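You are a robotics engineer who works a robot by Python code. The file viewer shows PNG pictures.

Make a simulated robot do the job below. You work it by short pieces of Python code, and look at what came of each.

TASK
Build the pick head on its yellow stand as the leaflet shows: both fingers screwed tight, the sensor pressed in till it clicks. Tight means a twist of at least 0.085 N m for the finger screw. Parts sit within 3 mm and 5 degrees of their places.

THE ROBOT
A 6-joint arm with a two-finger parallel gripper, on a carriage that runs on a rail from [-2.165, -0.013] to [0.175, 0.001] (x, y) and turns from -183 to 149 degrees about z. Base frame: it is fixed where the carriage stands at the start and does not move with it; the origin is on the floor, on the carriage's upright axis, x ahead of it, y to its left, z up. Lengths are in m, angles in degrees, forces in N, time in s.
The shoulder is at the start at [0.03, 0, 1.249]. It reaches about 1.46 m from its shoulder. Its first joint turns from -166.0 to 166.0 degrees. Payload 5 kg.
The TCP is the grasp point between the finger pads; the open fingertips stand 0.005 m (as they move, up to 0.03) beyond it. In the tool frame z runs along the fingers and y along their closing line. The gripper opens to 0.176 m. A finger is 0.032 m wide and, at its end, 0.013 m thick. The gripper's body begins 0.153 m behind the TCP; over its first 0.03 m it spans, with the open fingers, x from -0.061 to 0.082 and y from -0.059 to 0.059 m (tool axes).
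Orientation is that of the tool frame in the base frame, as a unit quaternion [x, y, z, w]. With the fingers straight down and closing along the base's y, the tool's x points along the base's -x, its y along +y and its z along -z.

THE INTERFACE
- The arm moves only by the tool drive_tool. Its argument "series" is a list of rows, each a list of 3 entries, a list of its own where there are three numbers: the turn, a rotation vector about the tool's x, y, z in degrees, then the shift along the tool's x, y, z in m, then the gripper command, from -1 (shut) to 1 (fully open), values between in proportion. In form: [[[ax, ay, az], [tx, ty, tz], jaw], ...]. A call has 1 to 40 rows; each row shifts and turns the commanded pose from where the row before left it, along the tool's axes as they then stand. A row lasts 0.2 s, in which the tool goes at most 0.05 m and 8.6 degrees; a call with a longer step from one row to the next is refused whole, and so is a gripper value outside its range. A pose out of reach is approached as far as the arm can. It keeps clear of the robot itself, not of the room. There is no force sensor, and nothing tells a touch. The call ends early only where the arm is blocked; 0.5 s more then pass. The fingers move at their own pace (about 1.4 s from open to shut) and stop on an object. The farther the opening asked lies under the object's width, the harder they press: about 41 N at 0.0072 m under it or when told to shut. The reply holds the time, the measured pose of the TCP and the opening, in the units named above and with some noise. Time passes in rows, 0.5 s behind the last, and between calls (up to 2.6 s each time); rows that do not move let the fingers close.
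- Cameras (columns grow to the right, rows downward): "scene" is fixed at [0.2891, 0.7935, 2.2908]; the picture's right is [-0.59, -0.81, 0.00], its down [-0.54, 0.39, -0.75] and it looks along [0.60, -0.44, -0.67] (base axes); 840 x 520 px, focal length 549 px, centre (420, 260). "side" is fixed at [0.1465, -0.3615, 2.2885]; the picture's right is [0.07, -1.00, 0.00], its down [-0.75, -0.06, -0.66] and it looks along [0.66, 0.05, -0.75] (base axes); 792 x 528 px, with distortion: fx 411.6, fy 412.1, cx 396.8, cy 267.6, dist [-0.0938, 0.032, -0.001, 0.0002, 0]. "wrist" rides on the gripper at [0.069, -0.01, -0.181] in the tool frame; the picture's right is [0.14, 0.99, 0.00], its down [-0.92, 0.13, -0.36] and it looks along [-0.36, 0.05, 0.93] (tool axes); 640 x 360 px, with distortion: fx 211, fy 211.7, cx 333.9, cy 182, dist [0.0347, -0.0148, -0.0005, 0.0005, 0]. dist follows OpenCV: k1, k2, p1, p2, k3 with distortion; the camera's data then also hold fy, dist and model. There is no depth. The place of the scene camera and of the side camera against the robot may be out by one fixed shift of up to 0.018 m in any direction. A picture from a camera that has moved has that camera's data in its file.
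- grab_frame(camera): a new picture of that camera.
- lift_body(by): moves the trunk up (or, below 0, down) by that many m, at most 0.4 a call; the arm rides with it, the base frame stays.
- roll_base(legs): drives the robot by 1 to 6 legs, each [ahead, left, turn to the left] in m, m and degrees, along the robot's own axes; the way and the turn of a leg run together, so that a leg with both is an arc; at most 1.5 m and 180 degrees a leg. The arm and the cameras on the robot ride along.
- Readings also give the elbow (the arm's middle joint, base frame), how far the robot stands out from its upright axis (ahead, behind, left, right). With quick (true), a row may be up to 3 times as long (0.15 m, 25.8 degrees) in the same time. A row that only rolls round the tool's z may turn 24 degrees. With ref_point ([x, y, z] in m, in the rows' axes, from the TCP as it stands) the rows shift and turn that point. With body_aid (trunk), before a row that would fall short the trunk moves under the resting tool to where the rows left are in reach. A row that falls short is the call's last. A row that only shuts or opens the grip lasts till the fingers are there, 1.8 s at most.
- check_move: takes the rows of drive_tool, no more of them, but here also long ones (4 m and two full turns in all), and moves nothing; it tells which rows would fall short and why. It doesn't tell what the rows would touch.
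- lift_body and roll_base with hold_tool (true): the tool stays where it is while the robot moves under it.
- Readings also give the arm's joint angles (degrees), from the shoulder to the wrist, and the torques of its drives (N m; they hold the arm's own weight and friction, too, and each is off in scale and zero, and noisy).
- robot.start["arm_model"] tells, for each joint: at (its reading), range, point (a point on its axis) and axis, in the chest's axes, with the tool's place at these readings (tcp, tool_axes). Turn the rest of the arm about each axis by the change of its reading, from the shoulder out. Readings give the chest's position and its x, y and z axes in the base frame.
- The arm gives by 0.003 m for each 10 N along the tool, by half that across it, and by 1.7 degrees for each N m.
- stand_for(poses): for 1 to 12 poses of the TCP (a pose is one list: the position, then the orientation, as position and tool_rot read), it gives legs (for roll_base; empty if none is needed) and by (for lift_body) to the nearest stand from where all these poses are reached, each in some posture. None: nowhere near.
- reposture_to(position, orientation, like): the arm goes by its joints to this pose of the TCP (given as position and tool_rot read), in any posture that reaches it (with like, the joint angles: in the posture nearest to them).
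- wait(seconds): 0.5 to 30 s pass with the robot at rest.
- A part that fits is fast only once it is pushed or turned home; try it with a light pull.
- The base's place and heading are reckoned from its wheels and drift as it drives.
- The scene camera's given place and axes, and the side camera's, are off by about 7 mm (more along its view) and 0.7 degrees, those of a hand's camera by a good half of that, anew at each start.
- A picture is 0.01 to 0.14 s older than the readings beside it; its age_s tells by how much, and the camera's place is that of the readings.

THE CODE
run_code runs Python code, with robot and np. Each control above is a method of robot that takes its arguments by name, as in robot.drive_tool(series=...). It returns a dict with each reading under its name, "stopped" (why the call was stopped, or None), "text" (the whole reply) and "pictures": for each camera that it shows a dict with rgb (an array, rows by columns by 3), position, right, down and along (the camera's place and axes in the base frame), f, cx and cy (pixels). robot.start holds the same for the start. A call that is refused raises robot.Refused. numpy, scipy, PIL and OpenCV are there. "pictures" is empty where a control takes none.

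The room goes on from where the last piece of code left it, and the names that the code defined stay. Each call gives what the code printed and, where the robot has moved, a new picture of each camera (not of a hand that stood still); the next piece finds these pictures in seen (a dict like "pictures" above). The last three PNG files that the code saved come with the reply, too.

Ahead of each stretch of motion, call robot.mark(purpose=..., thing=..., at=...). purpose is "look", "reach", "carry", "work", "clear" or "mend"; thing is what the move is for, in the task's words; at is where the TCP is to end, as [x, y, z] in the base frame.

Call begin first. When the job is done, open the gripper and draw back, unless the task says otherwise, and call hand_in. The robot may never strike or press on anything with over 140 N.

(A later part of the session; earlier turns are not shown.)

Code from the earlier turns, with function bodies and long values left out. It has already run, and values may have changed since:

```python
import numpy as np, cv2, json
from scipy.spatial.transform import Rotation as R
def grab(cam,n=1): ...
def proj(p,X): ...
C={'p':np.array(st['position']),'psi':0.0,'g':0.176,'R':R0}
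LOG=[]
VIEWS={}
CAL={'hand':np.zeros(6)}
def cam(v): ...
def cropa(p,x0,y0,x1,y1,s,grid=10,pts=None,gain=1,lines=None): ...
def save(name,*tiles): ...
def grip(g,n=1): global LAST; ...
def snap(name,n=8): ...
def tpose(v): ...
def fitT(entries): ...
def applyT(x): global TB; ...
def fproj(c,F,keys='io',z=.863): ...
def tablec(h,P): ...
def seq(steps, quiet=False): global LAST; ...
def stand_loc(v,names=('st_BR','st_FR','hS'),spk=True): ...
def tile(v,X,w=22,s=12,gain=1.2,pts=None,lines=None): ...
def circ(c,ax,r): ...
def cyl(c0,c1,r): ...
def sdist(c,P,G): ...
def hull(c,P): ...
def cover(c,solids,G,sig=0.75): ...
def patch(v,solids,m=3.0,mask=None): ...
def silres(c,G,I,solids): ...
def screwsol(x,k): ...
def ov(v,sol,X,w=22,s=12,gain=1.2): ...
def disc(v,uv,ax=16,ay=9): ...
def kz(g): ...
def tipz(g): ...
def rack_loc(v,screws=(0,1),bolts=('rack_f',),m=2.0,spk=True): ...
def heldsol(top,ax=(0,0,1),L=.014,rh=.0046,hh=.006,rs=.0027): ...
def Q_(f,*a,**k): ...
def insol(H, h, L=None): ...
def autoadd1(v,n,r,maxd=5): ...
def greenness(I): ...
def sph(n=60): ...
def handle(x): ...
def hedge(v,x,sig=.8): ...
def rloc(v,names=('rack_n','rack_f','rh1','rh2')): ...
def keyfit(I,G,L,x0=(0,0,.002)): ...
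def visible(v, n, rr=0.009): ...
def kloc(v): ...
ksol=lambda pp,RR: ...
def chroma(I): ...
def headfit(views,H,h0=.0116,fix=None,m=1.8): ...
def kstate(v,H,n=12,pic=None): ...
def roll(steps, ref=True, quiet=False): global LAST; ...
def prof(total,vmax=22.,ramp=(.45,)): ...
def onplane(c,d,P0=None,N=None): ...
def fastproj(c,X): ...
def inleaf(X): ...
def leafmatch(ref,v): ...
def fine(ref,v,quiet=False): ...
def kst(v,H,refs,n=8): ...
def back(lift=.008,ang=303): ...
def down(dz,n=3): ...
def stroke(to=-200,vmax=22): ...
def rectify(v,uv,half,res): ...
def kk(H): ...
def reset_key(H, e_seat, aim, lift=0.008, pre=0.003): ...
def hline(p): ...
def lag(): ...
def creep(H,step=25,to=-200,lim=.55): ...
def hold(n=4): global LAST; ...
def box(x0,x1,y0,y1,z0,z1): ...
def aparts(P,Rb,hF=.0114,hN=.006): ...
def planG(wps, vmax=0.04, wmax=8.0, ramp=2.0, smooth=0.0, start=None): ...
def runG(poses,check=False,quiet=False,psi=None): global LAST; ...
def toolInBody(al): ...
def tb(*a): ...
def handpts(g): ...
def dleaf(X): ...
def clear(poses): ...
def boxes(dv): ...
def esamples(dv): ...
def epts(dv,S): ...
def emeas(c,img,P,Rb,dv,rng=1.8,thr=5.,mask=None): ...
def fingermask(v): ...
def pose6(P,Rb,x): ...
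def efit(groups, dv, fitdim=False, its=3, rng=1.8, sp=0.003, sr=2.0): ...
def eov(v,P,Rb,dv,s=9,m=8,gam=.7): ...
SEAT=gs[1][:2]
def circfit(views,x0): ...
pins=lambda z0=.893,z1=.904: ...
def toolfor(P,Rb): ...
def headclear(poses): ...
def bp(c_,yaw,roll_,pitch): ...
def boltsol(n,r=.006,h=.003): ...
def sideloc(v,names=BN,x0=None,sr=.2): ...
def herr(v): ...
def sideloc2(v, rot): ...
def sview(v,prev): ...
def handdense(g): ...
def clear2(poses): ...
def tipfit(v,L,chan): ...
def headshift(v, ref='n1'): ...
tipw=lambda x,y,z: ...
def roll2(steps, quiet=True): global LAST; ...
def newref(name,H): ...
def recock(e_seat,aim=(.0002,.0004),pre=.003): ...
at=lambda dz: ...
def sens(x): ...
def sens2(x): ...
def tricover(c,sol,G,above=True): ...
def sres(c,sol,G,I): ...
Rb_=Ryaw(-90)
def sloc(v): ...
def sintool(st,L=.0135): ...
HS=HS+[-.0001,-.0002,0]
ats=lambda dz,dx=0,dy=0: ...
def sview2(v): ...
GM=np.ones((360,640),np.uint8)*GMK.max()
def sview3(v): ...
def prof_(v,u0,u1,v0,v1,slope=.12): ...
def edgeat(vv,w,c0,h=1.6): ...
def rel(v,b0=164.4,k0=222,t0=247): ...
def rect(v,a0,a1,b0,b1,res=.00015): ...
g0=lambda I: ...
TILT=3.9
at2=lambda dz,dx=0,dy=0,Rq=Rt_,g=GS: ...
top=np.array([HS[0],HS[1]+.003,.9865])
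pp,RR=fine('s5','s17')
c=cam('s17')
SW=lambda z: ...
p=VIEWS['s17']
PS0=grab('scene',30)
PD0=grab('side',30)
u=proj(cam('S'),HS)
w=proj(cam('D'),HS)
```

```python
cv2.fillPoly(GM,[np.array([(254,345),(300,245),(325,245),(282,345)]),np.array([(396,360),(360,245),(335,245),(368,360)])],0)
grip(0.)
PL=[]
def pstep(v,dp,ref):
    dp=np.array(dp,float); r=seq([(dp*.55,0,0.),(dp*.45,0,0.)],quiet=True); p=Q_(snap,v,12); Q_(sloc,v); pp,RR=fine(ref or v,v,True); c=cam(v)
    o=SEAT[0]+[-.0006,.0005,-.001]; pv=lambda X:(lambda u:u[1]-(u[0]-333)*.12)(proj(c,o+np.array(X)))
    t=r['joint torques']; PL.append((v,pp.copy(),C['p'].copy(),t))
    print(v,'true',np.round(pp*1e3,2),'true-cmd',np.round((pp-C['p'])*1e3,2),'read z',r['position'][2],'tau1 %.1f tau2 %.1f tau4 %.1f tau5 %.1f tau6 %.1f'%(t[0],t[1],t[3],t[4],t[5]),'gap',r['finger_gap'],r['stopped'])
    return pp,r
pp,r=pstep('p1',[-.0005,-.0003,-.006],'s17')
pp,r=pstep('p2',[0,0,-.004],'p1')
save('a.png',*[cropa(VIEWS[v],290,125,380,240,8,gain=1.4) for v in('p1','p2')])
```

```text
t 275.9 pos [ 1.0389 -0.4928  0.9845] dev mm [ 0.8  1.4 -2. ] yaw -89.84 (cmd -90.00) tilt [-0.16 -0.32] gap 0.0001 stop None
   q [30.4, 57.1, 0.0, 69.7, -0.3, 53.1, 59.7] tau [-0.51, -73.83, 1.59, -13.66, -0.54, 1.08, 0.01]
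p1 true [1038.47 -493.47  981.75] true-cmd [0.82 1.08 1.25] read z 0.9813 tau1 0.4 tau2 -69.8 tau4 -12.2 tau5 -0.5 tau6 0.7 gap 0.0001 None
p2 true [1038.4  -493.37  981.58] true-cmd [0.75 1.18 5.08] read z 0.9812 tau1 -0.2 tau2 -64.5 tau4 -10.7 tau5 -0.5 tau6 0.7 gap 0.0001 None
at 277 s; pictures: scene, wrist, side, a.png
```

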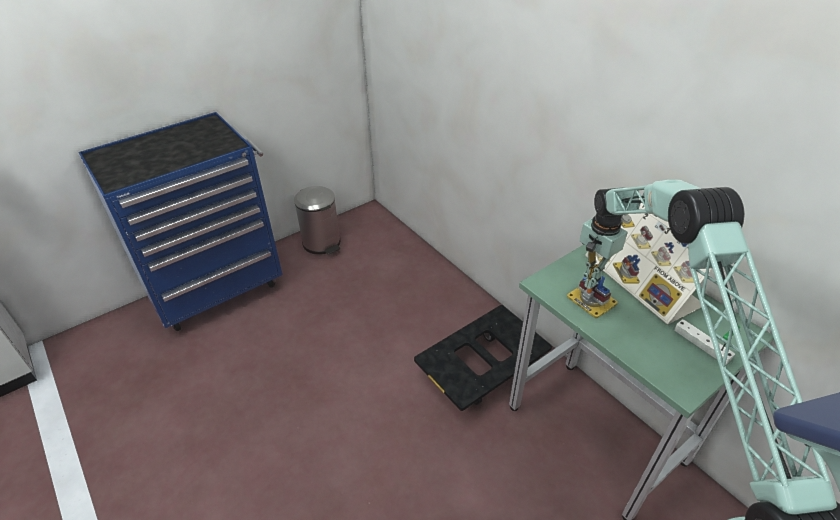

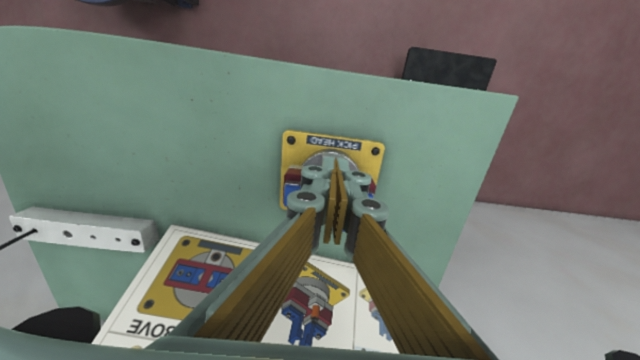

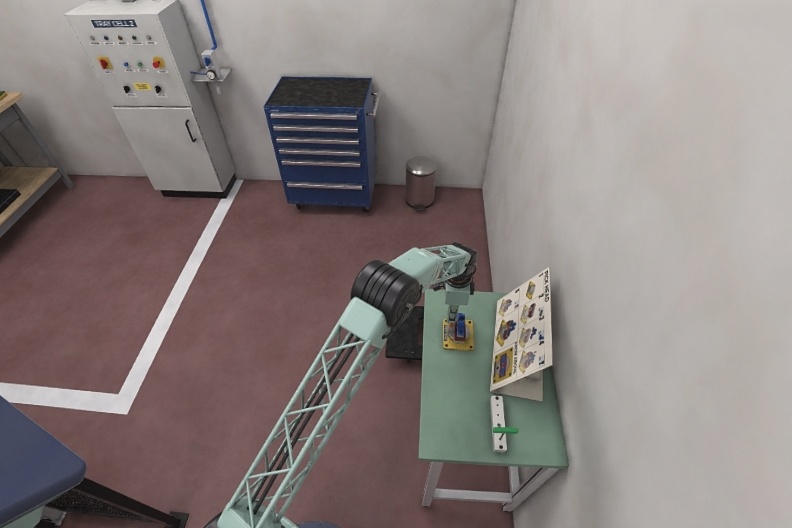

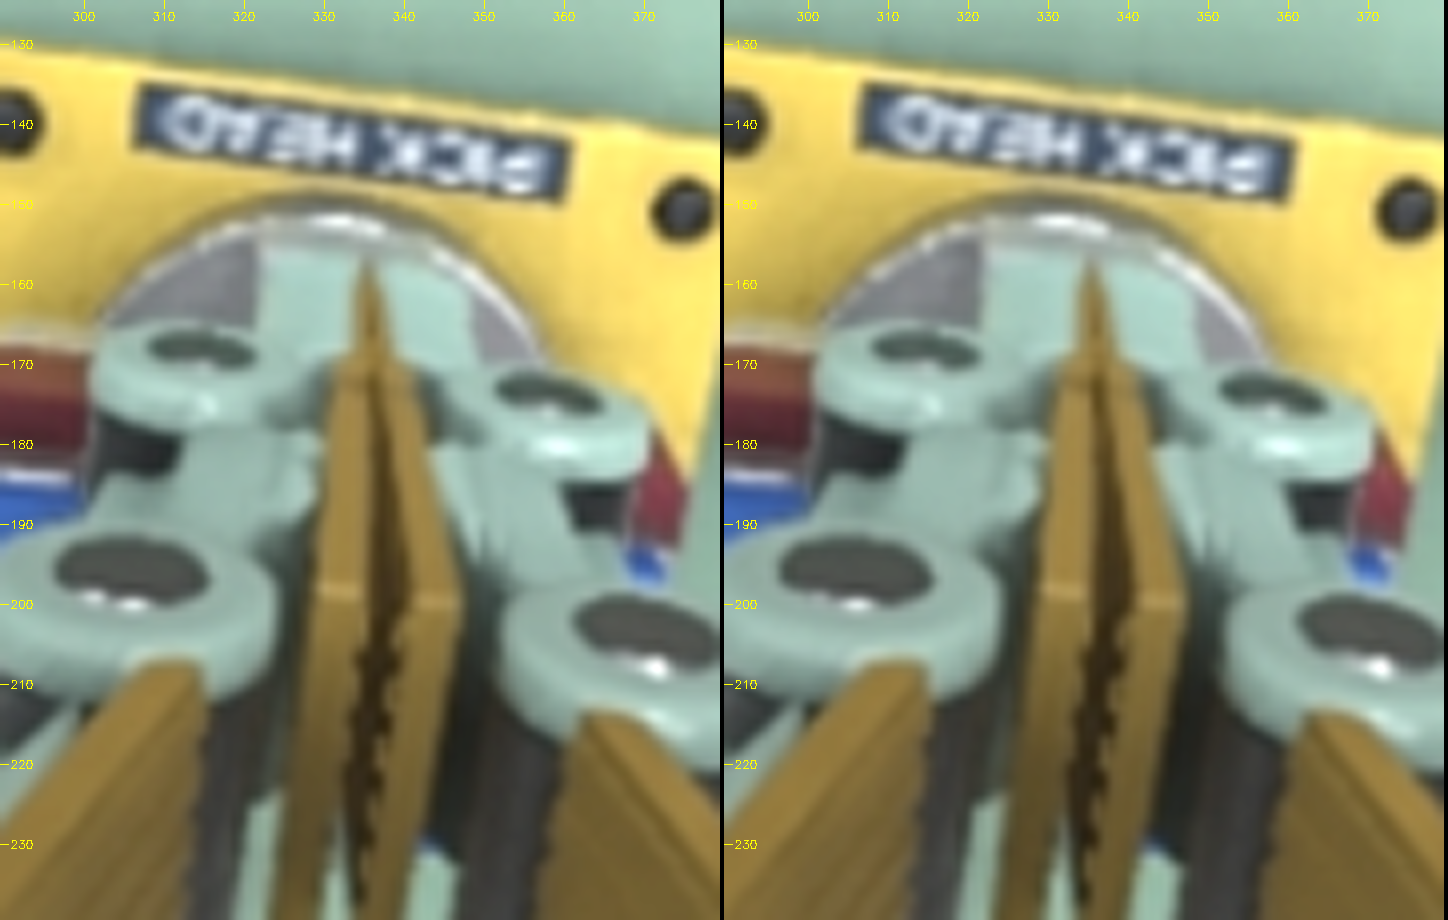

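```python
z0=pp[2]
for i in range(5):
    zp=pp[2]; pp,r=pstep('p%d'%(i+3),[0,.0005 if i<3 else 0,-.004],'p1')
    if r['stopped'] or zp-pp[2]>.0012 or r['joint torques'][1]>-25: break
v='p%d'%(i+3)
save('a.png',*[cropa(VIEWS[q],275,125,390,240,8,gain=1.4) for q in('p1',v)])
```

```text
p3 true [1038.37 -493.14  981.44] true-cmd [0.72 0.91 8.94] read z 0.9811 tau1 2.3 tau2 -57.5 tau4 -7.9 tau5 -0.8 tau6 0.6 gap 0.0001 None
p4 true [1038.39 -492.75  981.39] true-cmd [ 0.74  0.8  12.89] read z 0.9822 tau1 3.0 tau2 -51.4 tau4 -5.6 tau5 -1.1 tau6 0.0 gap 0.0001 None
p5 true [1038.46 -491.11  980.9 ] true-cmd [ 0.81  1.93 16.4 ] read z 0.9821 tau1 4.4 tau2 -43.9 tau4 -4.7 tau5 -1.0 tau6 -0.7 gap 0.0001 None
p6 true [1038.43 -490.57  980.76] true-cmd [ 0.78  2.48 20.26] read z 0.9819 tau1 6.7 tau2 -38.0 tau4 -1.6 tau5 -1.2 tau6 -1.5 gap 0.0001 None
p7 true [1038.57 -490.32  980.39] true-cmd [ 0.92  2.73 23.89] read z 0.9795 tau1 6.0 tau2 -30.4 tau4 -0.3 tau5 -1.4 tau6 -1.9 gap 0.0001 None
at 280 s; pictures: scene, wrist, side, a.png
```

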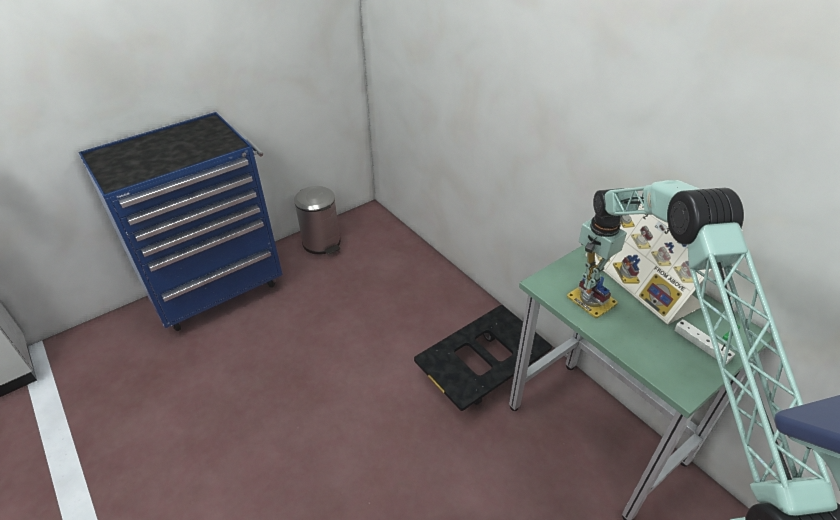

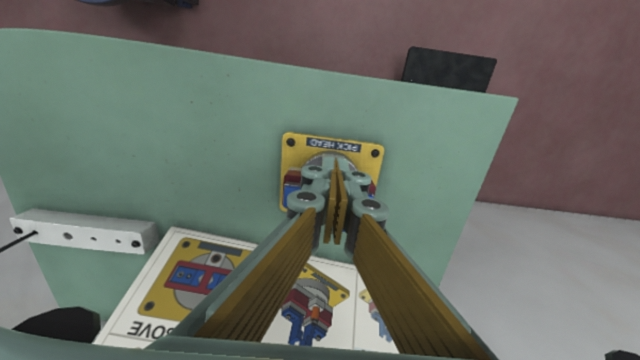

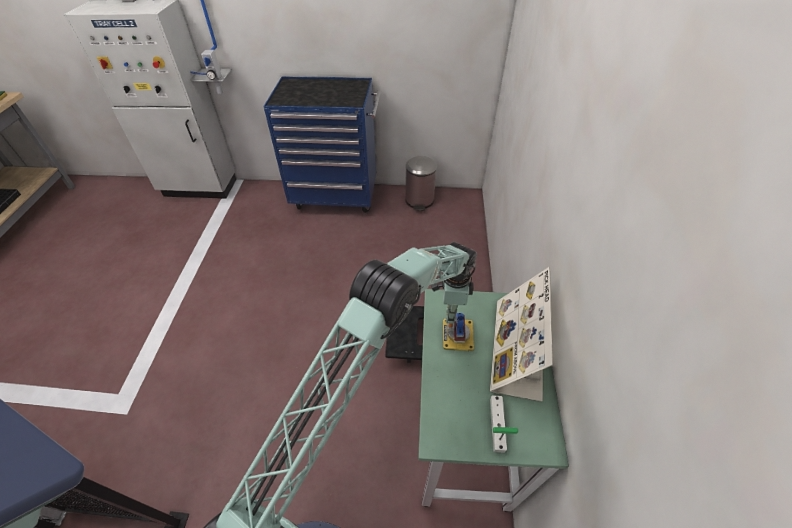

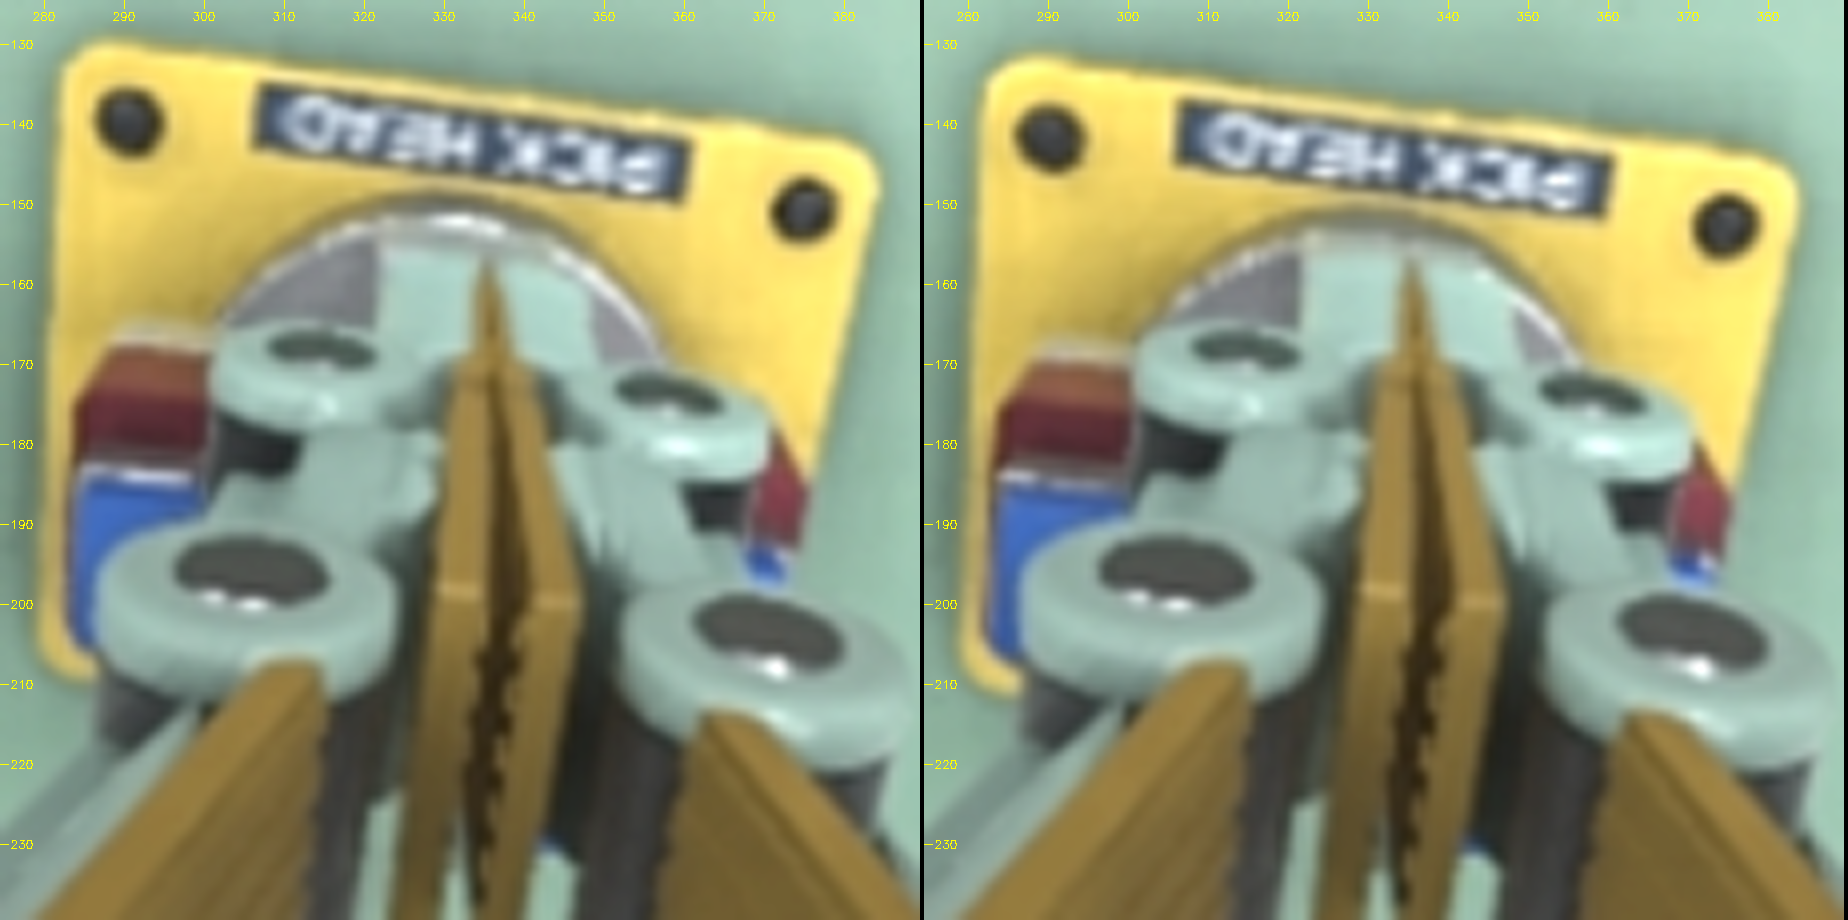

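```python
robot.mark(purpose='clear',thing='sensor',at=[float(x) for x in top])
d=top-C['p']; print(d)
r=seq([(np.array([0,d[1]*.3,.006]),0,0.),(np.array([0,d[1]*.4,.009]),0,0.),(np.array([0,d[1]*.3,.007]),0,0.),(np.array([d[0],0,.004]),0,0.),(np.array([0,0,d[2]-.026]),0,0.)])
grip(.03)
p=Q_(snap,'s18',24); Q_(sloc,'s18'); pp,RR=fine('s17','s18'); c=cam('s18'); print('true',pp,'was',tpose('s17')[0])
PS1=grab('scene',30); PD1=grab('side',30)
save('a.png',*[cropa(VIEWS[v],312,145,352,200,16,gain=1.5,lines=[hull(cam(v),s) for s in SW(.0025)]) for v in('s17','s18')])
u=proj(cam('S'),HS)
save('b.png',cropa(PS0,u[0]-16,u[1]-22,u[0]+20,u[1]+14,24,gain=1.2),cropa(PS1,u[0]-16,u[1]-22,u[0]+20,u[1]+14,24,gain=1.2))
```

```text
[ 0.0005 -0.0012  0.03  ]
t 281.7 pos [ 1.0382 -0.4933  0.9859] dev mm [ 0.1  0.9 -0.6] yaw -90.00 (cmd -90.00) tilt [-0.08 -0.24] gap 0.0001 stop None
   q [30.4, 57.1, 0.0, 69.8, -0.3, 53.0, 59.6] tau [-0.55, -74.41, 0.8, -14.56, -0.5, 1.16, -0.03]
t 282.4 pos [ 1.0383 -0.4932  0.9861] dev mm [ 0.2  1.  -0.4] yaw -90.00 (cmd -90.00) tilt [-0.08 -0.24] gap 0.0299 stop None
   q [30.4, 57.1, 0.0, 69.8, -0.3, 53.1, 59.6] tau [0.78, -74.5, 0.8, -14.13, -0.5, 0.77, -0.05]
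  fine s18 37 pts, median px 0.04
true [ 1.0385 -0.494   0.9862] was [ 1.0389 -0.4937  0.9862]
at 282 s; pictures: scene, wrist, side, a.png, b.png
```

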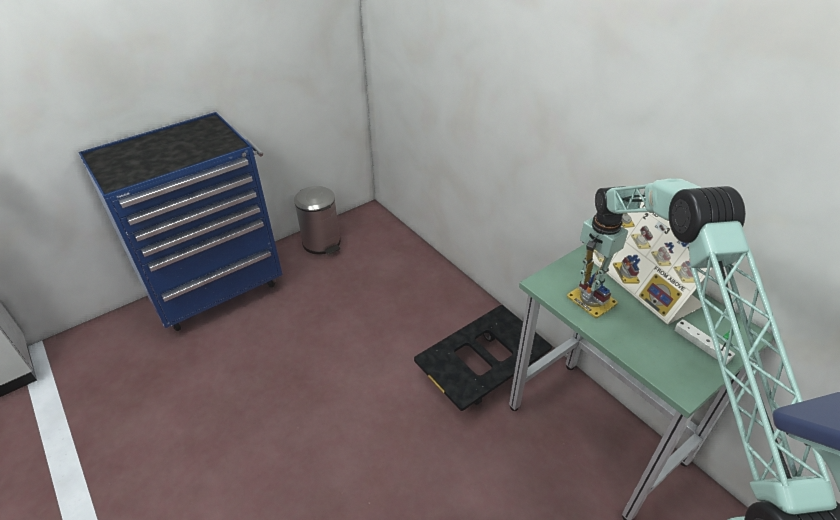

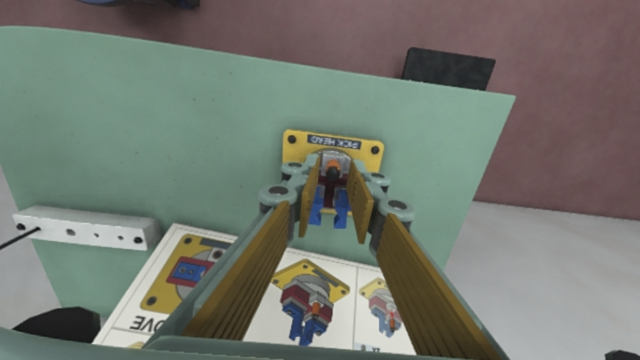

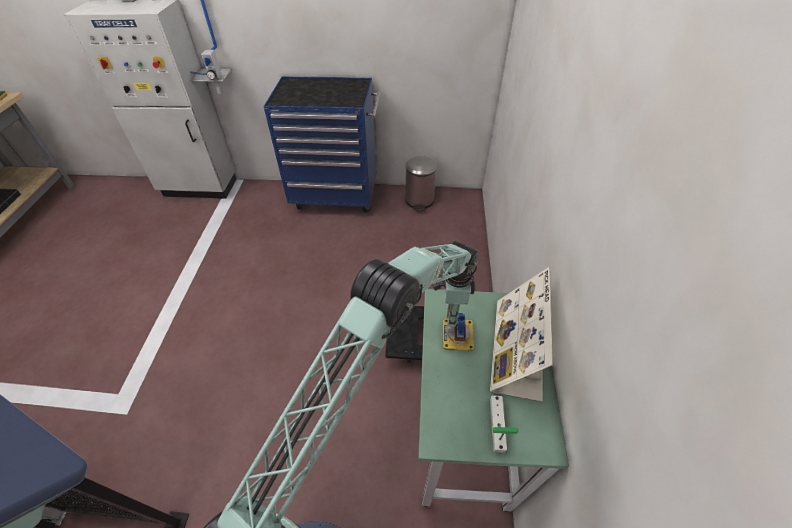

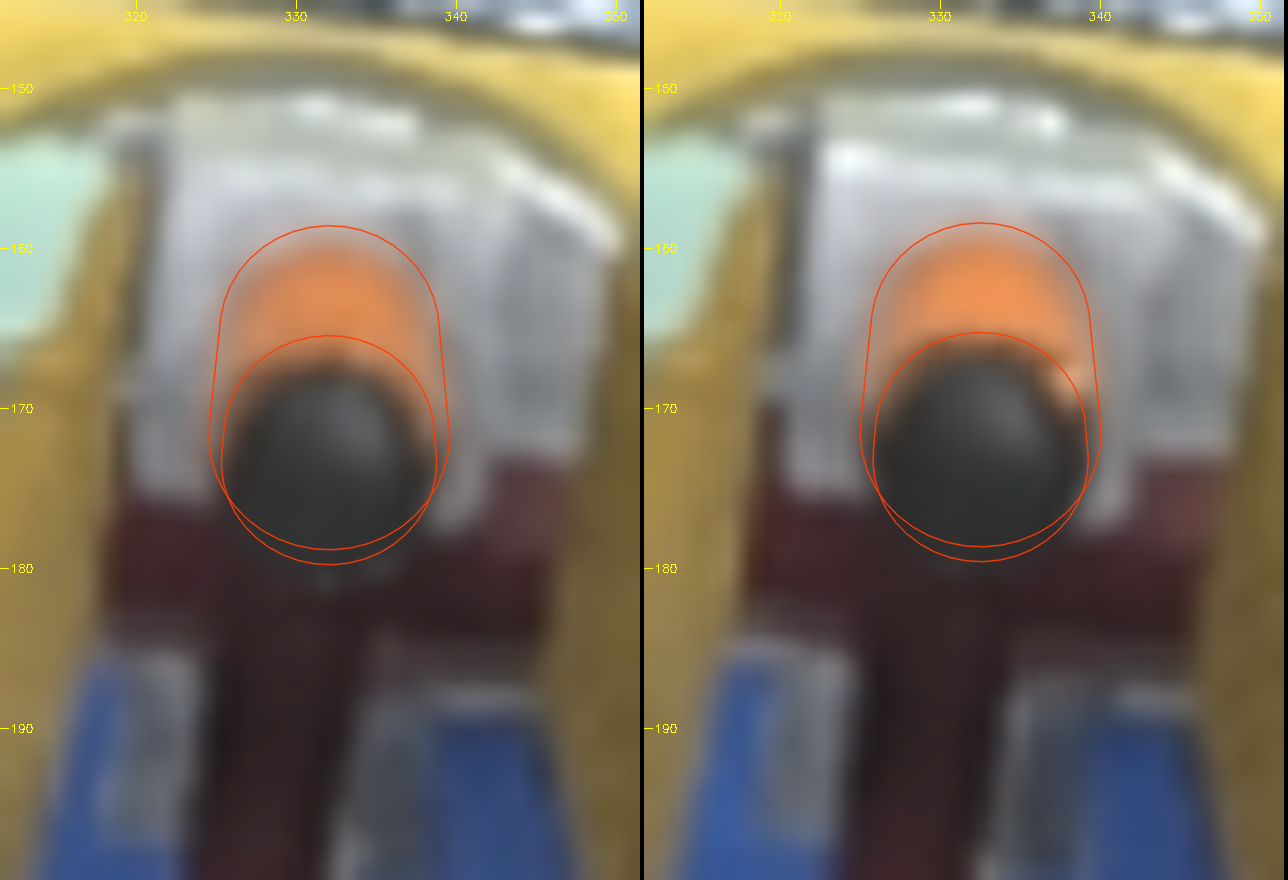

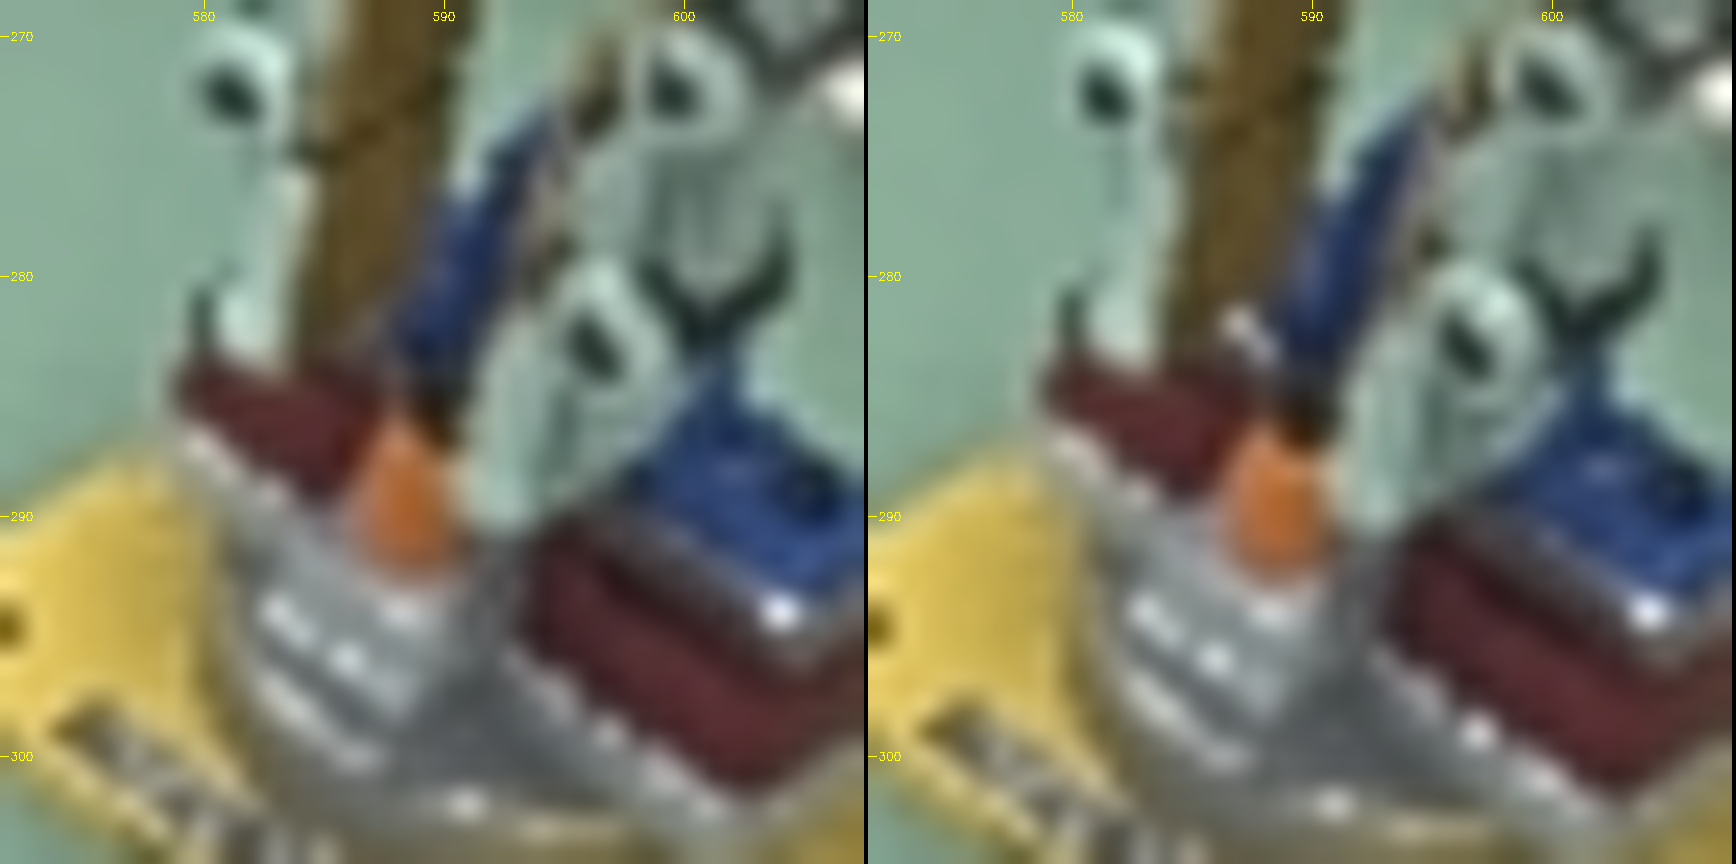

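```python
import inspect
print(list(VIEWS.keys()))
for v in ['s17','s18']:
    try: rel(v)
    except Exception as e: print(v,e)
print([(k, np.round(tpose(k)[0],4)) for k in list(VIEWS.keys())[-30:]])
p=VIEWS['s18']
save('a.png',cropa(p,0,0,640,360,3,grid=40))
save('b.png',cropa(VIEWS['s17'],295,140,375,260,10,gain=1.3),cropa(VIEWS['s18'],295,140,375,260,10,gain=1.3))
```

```text
['roll', 'w1', 'w2', 'S', 'D', 'w0', 'w3', 'w4', 'w5', 'w6', 'w7', 'w8', 'w9', 'w10', 'w11', 'w12', 'w13', 'w14', 'w15', 'w16', 'w17', 'w18', 'w19', 'w20', 'w21', 'w22', 'w23', 'w24', 'w25', 'w26', 'w27', 'w28', 'w29', 'w30', 'w31', 'w32', 'w33', 'w34', 'w35', 'w36', 'w37', 'w38', 'w39', 'w40', 'w41', 'w42', 'w43', 'w44', 'w45', 'w46', 'w47', 'w48', 'w49', 'w50', 'w51', 'w52', 'w53', 'k1', 'k2', 'k3', 'k4', 'k5', 'k6', 'k7', 'k8', 'k9', 'k10', 'k11', 'k12', 'f0', 'S6', 'D6', 'm1', 'm2', 'm3', 'm4', 'm5', 'm6', 'm7', 'm8', 'm9', 'm10', 'm11', 'm12', 'm13', 'm14', 'm15', 'm16', 'm17', 'n1', 'k13', 'k14', 'k15', 'n2', 'k16', 'k17', 'k18', 'n3', 'k19', 'n4', 'k20', 'k21', 'k22', 'k23', 'k24', 'k25', 'k26', 'k27', 'k28', 'k29', 'k30', 'k31', 'k32', 'm18', 'm19', 'm20', 's1', 's2', 's3', 's4', 's5', 's6', 's7', 's8', 's9', 's10', 's11', 's12', 's13', 's14', 's15', 's16', 's17', 'p1', 'p2', 'p3', 'p4', 'p5', 'p6', 'p7', 's18']
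s17 hand z 31.72 | orange bottom 167.11 cap 180.52 bracket edge 163.58 diff 3.53 back 220.39 tips 248.36 | vs stand: bracket 8.16 back edge 12.67 tips 22.31
s18 hand z 31.72 | orange bottom 166.05 cap 179.99 bracket edge 165.55 diff 0.50 back 219.86 tips 247.52 | vs stand: bracket 10.36 back edge 12.33 tips 21.70
[('k31', array([ 1.0766, -0.532 ,  1.0656])), ('k32', array([ 1.0766, -0.5318,  1.0712])), ('m18', array([ 0.6192, -0.6642,  1.0127])), ('m19', array([ 0.62  , -0.664 ,  1.0004])), ('m20', array([ 0.62  , -0.6643,  0.9797])), ('s1', array([ 0.6608, -0.6637,  0.9528])), ('s2', array([ 0.6619, -0.664 ,  0.9263])), ('s3', array([ 0.6619, -0.6639,  0.9265])), ('s4', array([ 1.0382, -0.4911,  1.0011])), ('s5', array([ 1.0382, -0.493 ,  0.974 ])), ('s6', array([ 1.0385, -0.4932,  0.9612])), ('s7', array([ 1.0383, -0.4931,  0.9571])), ('s8', array([ 1.0383, -0.4929,  0.957 ])), ('s9', array([ 1.0384, -0.4924,  0.9541])), ('s10', array([ 1.0383, -0.4925,  0.9529])), ('s11', array([ 1.0384, -0.4928,  0.9531])), ('s12', array([ 1.038 , -0.4935,  0.954 ])), ('s13', array([ 1.0384, -0.4935,  0.9598])), ('s14', array([ 1.0378, -0.4913,  0.97  ])), ('s15', array([ 1.0378, -0.4927,  0.954 ])), ('s16', array([ 1.0371, -0.4923,  0.9527])), ('s17', array([ 1.0389, -0.4937,  0.9862])), ('p1', array([ 1.0385, -0.4935,  0.9817])), ('p2', array([ 1.0384, -0.4934,  0.9816])), ('p3', array([ 1.0384, -0.4931,  0.9814])), ('p4', array([ 1.0384, -0.4928,  0.9814])), ('p5', array([ 1.0385, -0.4911,  0.9809])), ('p6', array([ 1.0384, -0.4906,  0.9808])), ('p7', array([ 1.0386, -0.4903,  0.9804])), ('s18', array([ 1.0385, -0.494 ,  0.9862]))]
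at 282 s; pictures: a.png, b.png
```

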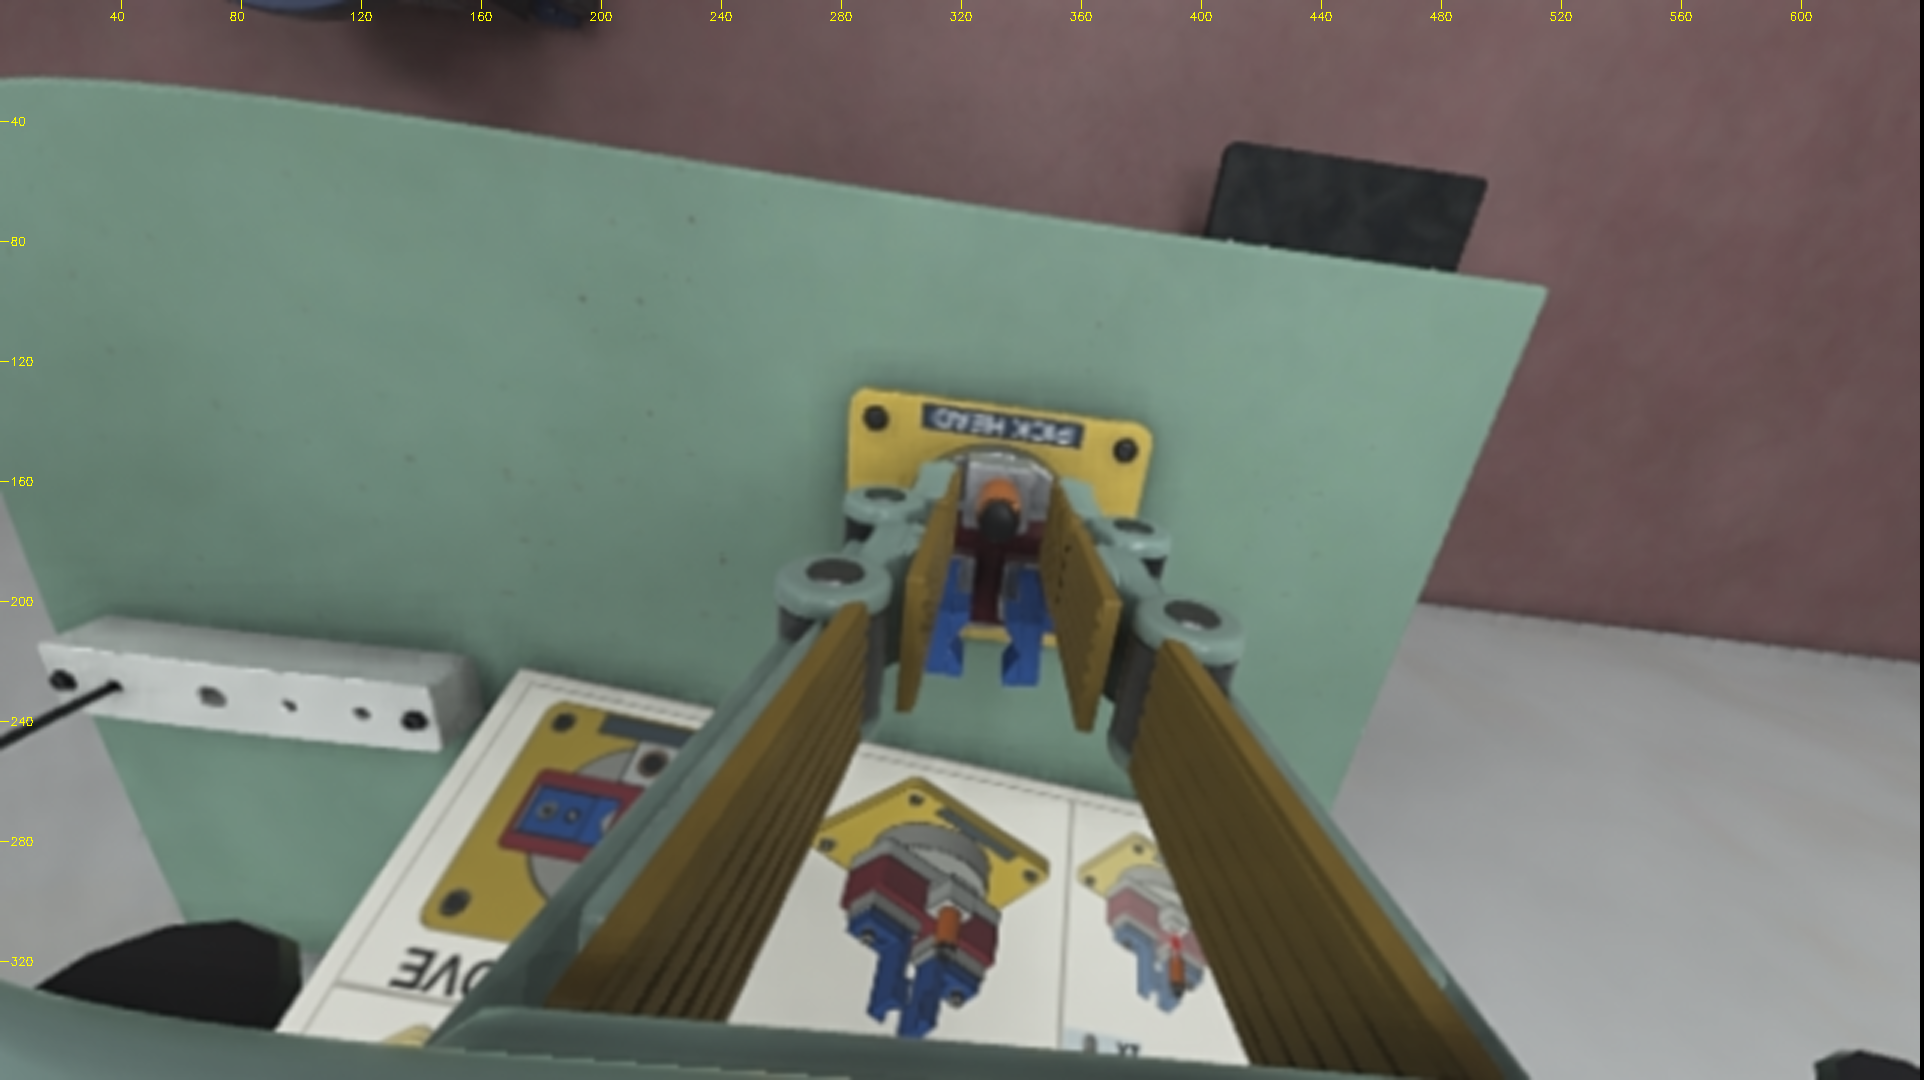

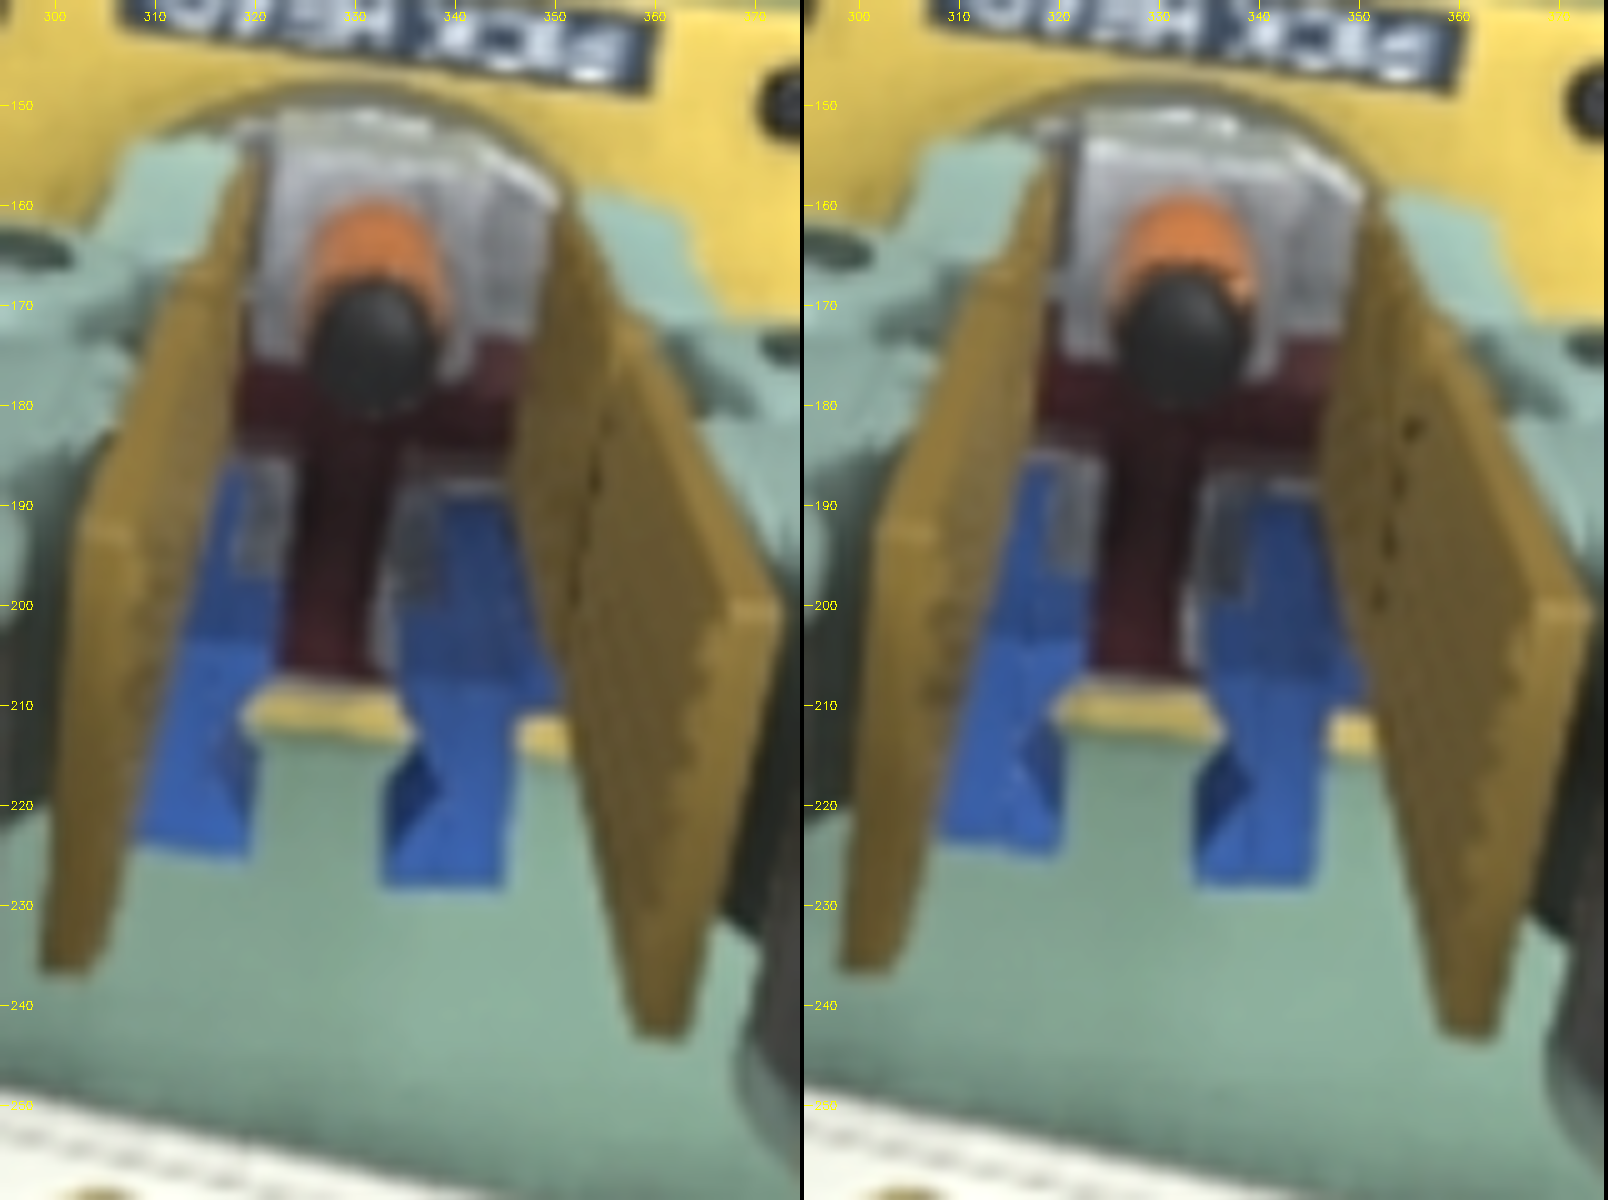

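```python
from scipy.optimize import least_squares
def lreg(A,B,box,mask=None):
    x0,y0,x1,y1=box; U,V=np.meshgrid(np.arange(x0,x1+.01,.5),np.arange(y0,y1+.01,.5)); U=U.astype(np.float32);V=V.astype(np.float32)
    from scipy.ndimage import map_coordinates as mc
    f=lambda I,du,dv:np.stack([mc(I[...,k],[V+dv,U+du],order=3,prefilter=True) for k in range(3)],-1)
    A_=A[max(0,y0-12):y1+12,max(0,x0-12):x1+12]; B_=B[max(0,y0-12):y1+12,max(0,x0-12):x1+12]; U-=max(0,x0-12); V-=max(0,y0-12)
    a=f(A_,0,0)
    def res(x):
        b=f(B_,x[0],x[1]); return (b*x[2]+x[3]-a).ravel()
    s=least_squares(res,[0,0,1,0],loss='soft_l1',f_scale=4); return np.round(s.x[:2],2),round(float(np.std(s.fun)),1)
A=VIEWS['s17']['f32'];B=VIEWS['s18']['f32']
for nm,bx in dict(label=(308,135,358,149),screwL=(286,133,297,144),screwR=(369,144,380,156),orange_bottom=(326,157,338,163),cap_front=(326,164,338,171),cap_all=(324,163,340,183),cap_back=(326,177,337,183),bracket_front=(324,151,342,157),brk_backL=(320,172,325,179),brk_backR=(339,170,347,180),bodyback=(322,204,334,211),tipR=(331,222,347,231),tipL=(311,220,322,228),railR=(334,184,344,192)).items():
    print(nm,*lreg(A,B,bx))
save('a.png',*[cropa(VIEWS[v],305,140,365,260,8,gain=1.3) for v in ['s11','s12','s13','s14']])
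save('b.png',*[cropa(VIEWS[v],305,140,365,260,8,gain=1.3) for v in ['s15','s16','s17','s18']])
for e in LOG[-32:]:
    print(np.round(e[0]['p'],4),e[0]['g'],e[1].get('time'),e[1]['position'],e[1]['finger_gap'],np.round(e[1]['joint torques'],2))
```

```text
label [ 0.43 -0.17] 6.1
screwL [ 0.44 -0.08] 4.3
screwR [ 0.38 -0.11] 4.9
orange_bottom [ 0.19 -0.33] 3.6
cap_front [ 0.25 -0.49] 6.7
cap_all [ 0.35 -0.54] 4.8
cap_back [-0.01 -0.15] 2.0
bracket_front [ 0.45 -0.19] 5.3
brk_backL [ 0.37 -0.05] 3.3
brk_backR [0.21 0.  ] 4.1
bodyback [ 0.39 -0.09] 3.6
tipR [ 0.61 -0.19] 2.5
tipL [ 0.52 -0.22] 2.8
railR [-0.01 -0.04] 4.4
[ 1.0751 -0.5319  1.0711] 0.066 None [1.0767, -0.5317, 1.0704] 0.079 [  0.67 -77.67   2.18 -16.06  -0.27   0.87  -0.03]
[ 0.6188 -0.6637  1.0125] 0.066 None [0.6203, -0.6639, 1.0123] 0.079 [  1.34 -61.55   1.54  -9.87  -0.38   1.    -0.03]
[ 0.6196 -0.6646  0.9995] 0.066 None [0.6206, -0.6637, 0.9997] 0.079 [ -0.04 -62.45   2.22 -10.02  -0.28   1.12  -0.25]
[ 0.6196 -0.6646  0.9787] 0.066 None [0.6212, -0.6637, 0.9803] 0.079 [  0.8  -61.11   1.47  -8.86  -0.32   0.86  -0.04]
[ 0.6196 -0.6646  0.9787] 0.1 None [0.6212, -0.6633, 0.9802] 0.0994 [  1.32 -61.04   1.63  -8.86  -0.56   1.17   0.11]
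[ 0.6612 -0.6642  0.953 ] 0.034 None [0.662, -0.6634, 0.953] 0.0335 [  0.56 -64.97   1.64  -9.14  -0.4    1.04  -0.11]
[ 0.6615 -0.665   0.9264] 0.027 None [0.6611, -0.6637, 0.9256] 0.0273 [ -0.44 -66.38   1.7   -9.07  -0.5    1.05   0.06]
[ 0.6615 -0.665   0.9264] 0.004 None [0.6611, -0.6636, 0.9258] 0.0158 [  1.11 -65.27   2.82  -9.49  -0.61   0.85   0.04]
[ 1.0382 -0.4928  1.002 ] 0.004 None [1.0379, -0.4897, 1.0007] 0.0158 [  0.22 -74.3    0.62 -14.92  -0.45   1.12   0.05]
[ 1.0381 -0.493   0.9725] 0.004 None [1.0388, -0.4931, 0.9732] 0.0158 [  0.71 -74.65   1.97 -13.76  -0.41   0.7   -0.18]
[ 1.0381 -0.493   0.9595] 0.004 None [1.0393, -0.4918, 0.961] 0.0158 [ -0.35 -74.96   0.91 -14.14  -0.62   0.68  -0.1 ]
[ 1.0379 -0.493   0.9503] 0.004 None [1.0379, -0.4929, 0.9573] 0.0158 [  2.71 -65.32   1.4  -10.3   -0.9    0.46  -0.16]
[ 1.0379 -0.493   0.9453] 0.004 None [1.0379, -0.4926, 0.9572] 0.0158 [  0.93 -57.96   0.92  -9.91  -0.27  -0.63  -0.25]
[ 1.0379 -0.493   0.9398] 0.004 None [1.0385, -0.4919, 0.9533] 0.0158 [  3.15 -52.23   1.48  -7.14  -0.96  -0.82   0.09]
[ 1.0379 -0.493   0.9373] 0.004 None [1.0377, -0.4924, 0.9523] 0.0158 [  4.58 -49.     1.9   -6.91  -0.96  -0.95  -0.17]
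[ 1.0379 -0.493   0.9508] 0.004 None [1.0378, -0.4927, 0.9525] 0.0158 [ -0.91 -74.57   2.27 -13.69  -0.35   0.23   0.02]
[ 1.0379 -0.493   0.9548] 0.004 None [1.0371, -0.4935, 0.9553] 0.0158 [ -0.01 -79.08   2.23 -15.74  -0.01   1.11   0.2 ]
[ 1.0379 -0.493   0.9573] 0.004 None [1.0389, -0.4932, 0.9591] 0.0158 [ -1.51 -74.92   2.03 -14.86   0.07   0.83  -0.11]
[ 1.0381 -0.4921  0.9701] 0.004 None [1.0372, -0.4912, 0.9697] 0.0158 [  1.07 -74.11   2.45 -13.79  -0.38   0.86  -0.17]
[ 1.0385 -0.4926  0.9537] 0.004 None [1.0383, -0.4929, 0.9545] 0.0158 [  1.22 -71.76   0.79 -13.27  -0.64   0.76  -0.07]
[ 1.0385 -0.4926  0.9537] 0.03 None [1.0376, -0.4925, 0.9532] 0.0292 [ -0.07 -74.22   2.12 -12.87  -0.54   0.85   0.02]
[ 1.0381 -0.4942  0.9865] 0.03 None [1.039, -0.4928, 0.9847] 0.0292 [  0.08 -73.94   2.46 -13.35  -0.37   1.11  -0.2 ]
[ 1.0381 -0.4942  0.9865] 0.0 None [1.0389, -0.4928, 0.9845] 0.0001 [ -0.51 -73.83   1.59 -13.66  -0.54   1.08   0.01]
[ 1.0376 -0.4945  0.9805] 0.0 None [1.0381, -0.4921, 0.9813] 0.0001 [  0.39 -69.8    0.97 -12.23  -0.51   0.74  -0.02]
[ 1.0376 -0.4945  0.9765] 0.0 None [1.0381, -0.492, 0.9812] 0.0001 [ -0.19 -64.49   1.81 -10.73  -0.51   0.74   0.03]
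[ 1.0376 -0.494   0.9725] 0.0 None [1.0381, -0.4917, 0.9811] 0.0001 [  2.27 -57.46   1.3   -7.86  -0.78   0.64  -0.05]
[ 1.0376 -0.4935  0.9685] 0.0 None [1.0378, -0.4928, 0.9822] 0.0001 [  3.03 -51.38   1.38  -5.6   -1.1    0.03  -0.02]
[ 1.0376 -0.493   0.9645] 0.0 None [1.0393, -0.4916, 0.9821] 0.0001 [  4.38 -43.85   1.21  -4.67  -0.96  -0.66  -0.02]
[ 1.0376 -0.493   0.9605] 0.0 None [1.0393, -0.4911, 0.9819] 0.0001 [  6.68 -38.05   0.98  -1.61  -1.19  -1.5   -0.12]
[ 1.0376 -0.493   0.9565] 0.0 None [1.038, -0.49, 0.9795] 0.0001 [  6.02 -30.45   1.81  -0.26  -1.4   -1.87  -0.03]
[ 1.0381 -0.4942  0.9865] 0.0 None [1.0382, -0.4933, 0.9859] 0.0001 [ -0.55 -74.41   0.8  -14.56  -0.5    1.16  -0.03]
[ 1.0381 -0.4942  0.9865] 0.03 None [1.0383, -0.4932, 0.9861] 0.0299 [  0.78 -74.5    0.8  -14.13  -0.5    0.77  -0.05]
at 282 s; pictures: a.png, b.png
```

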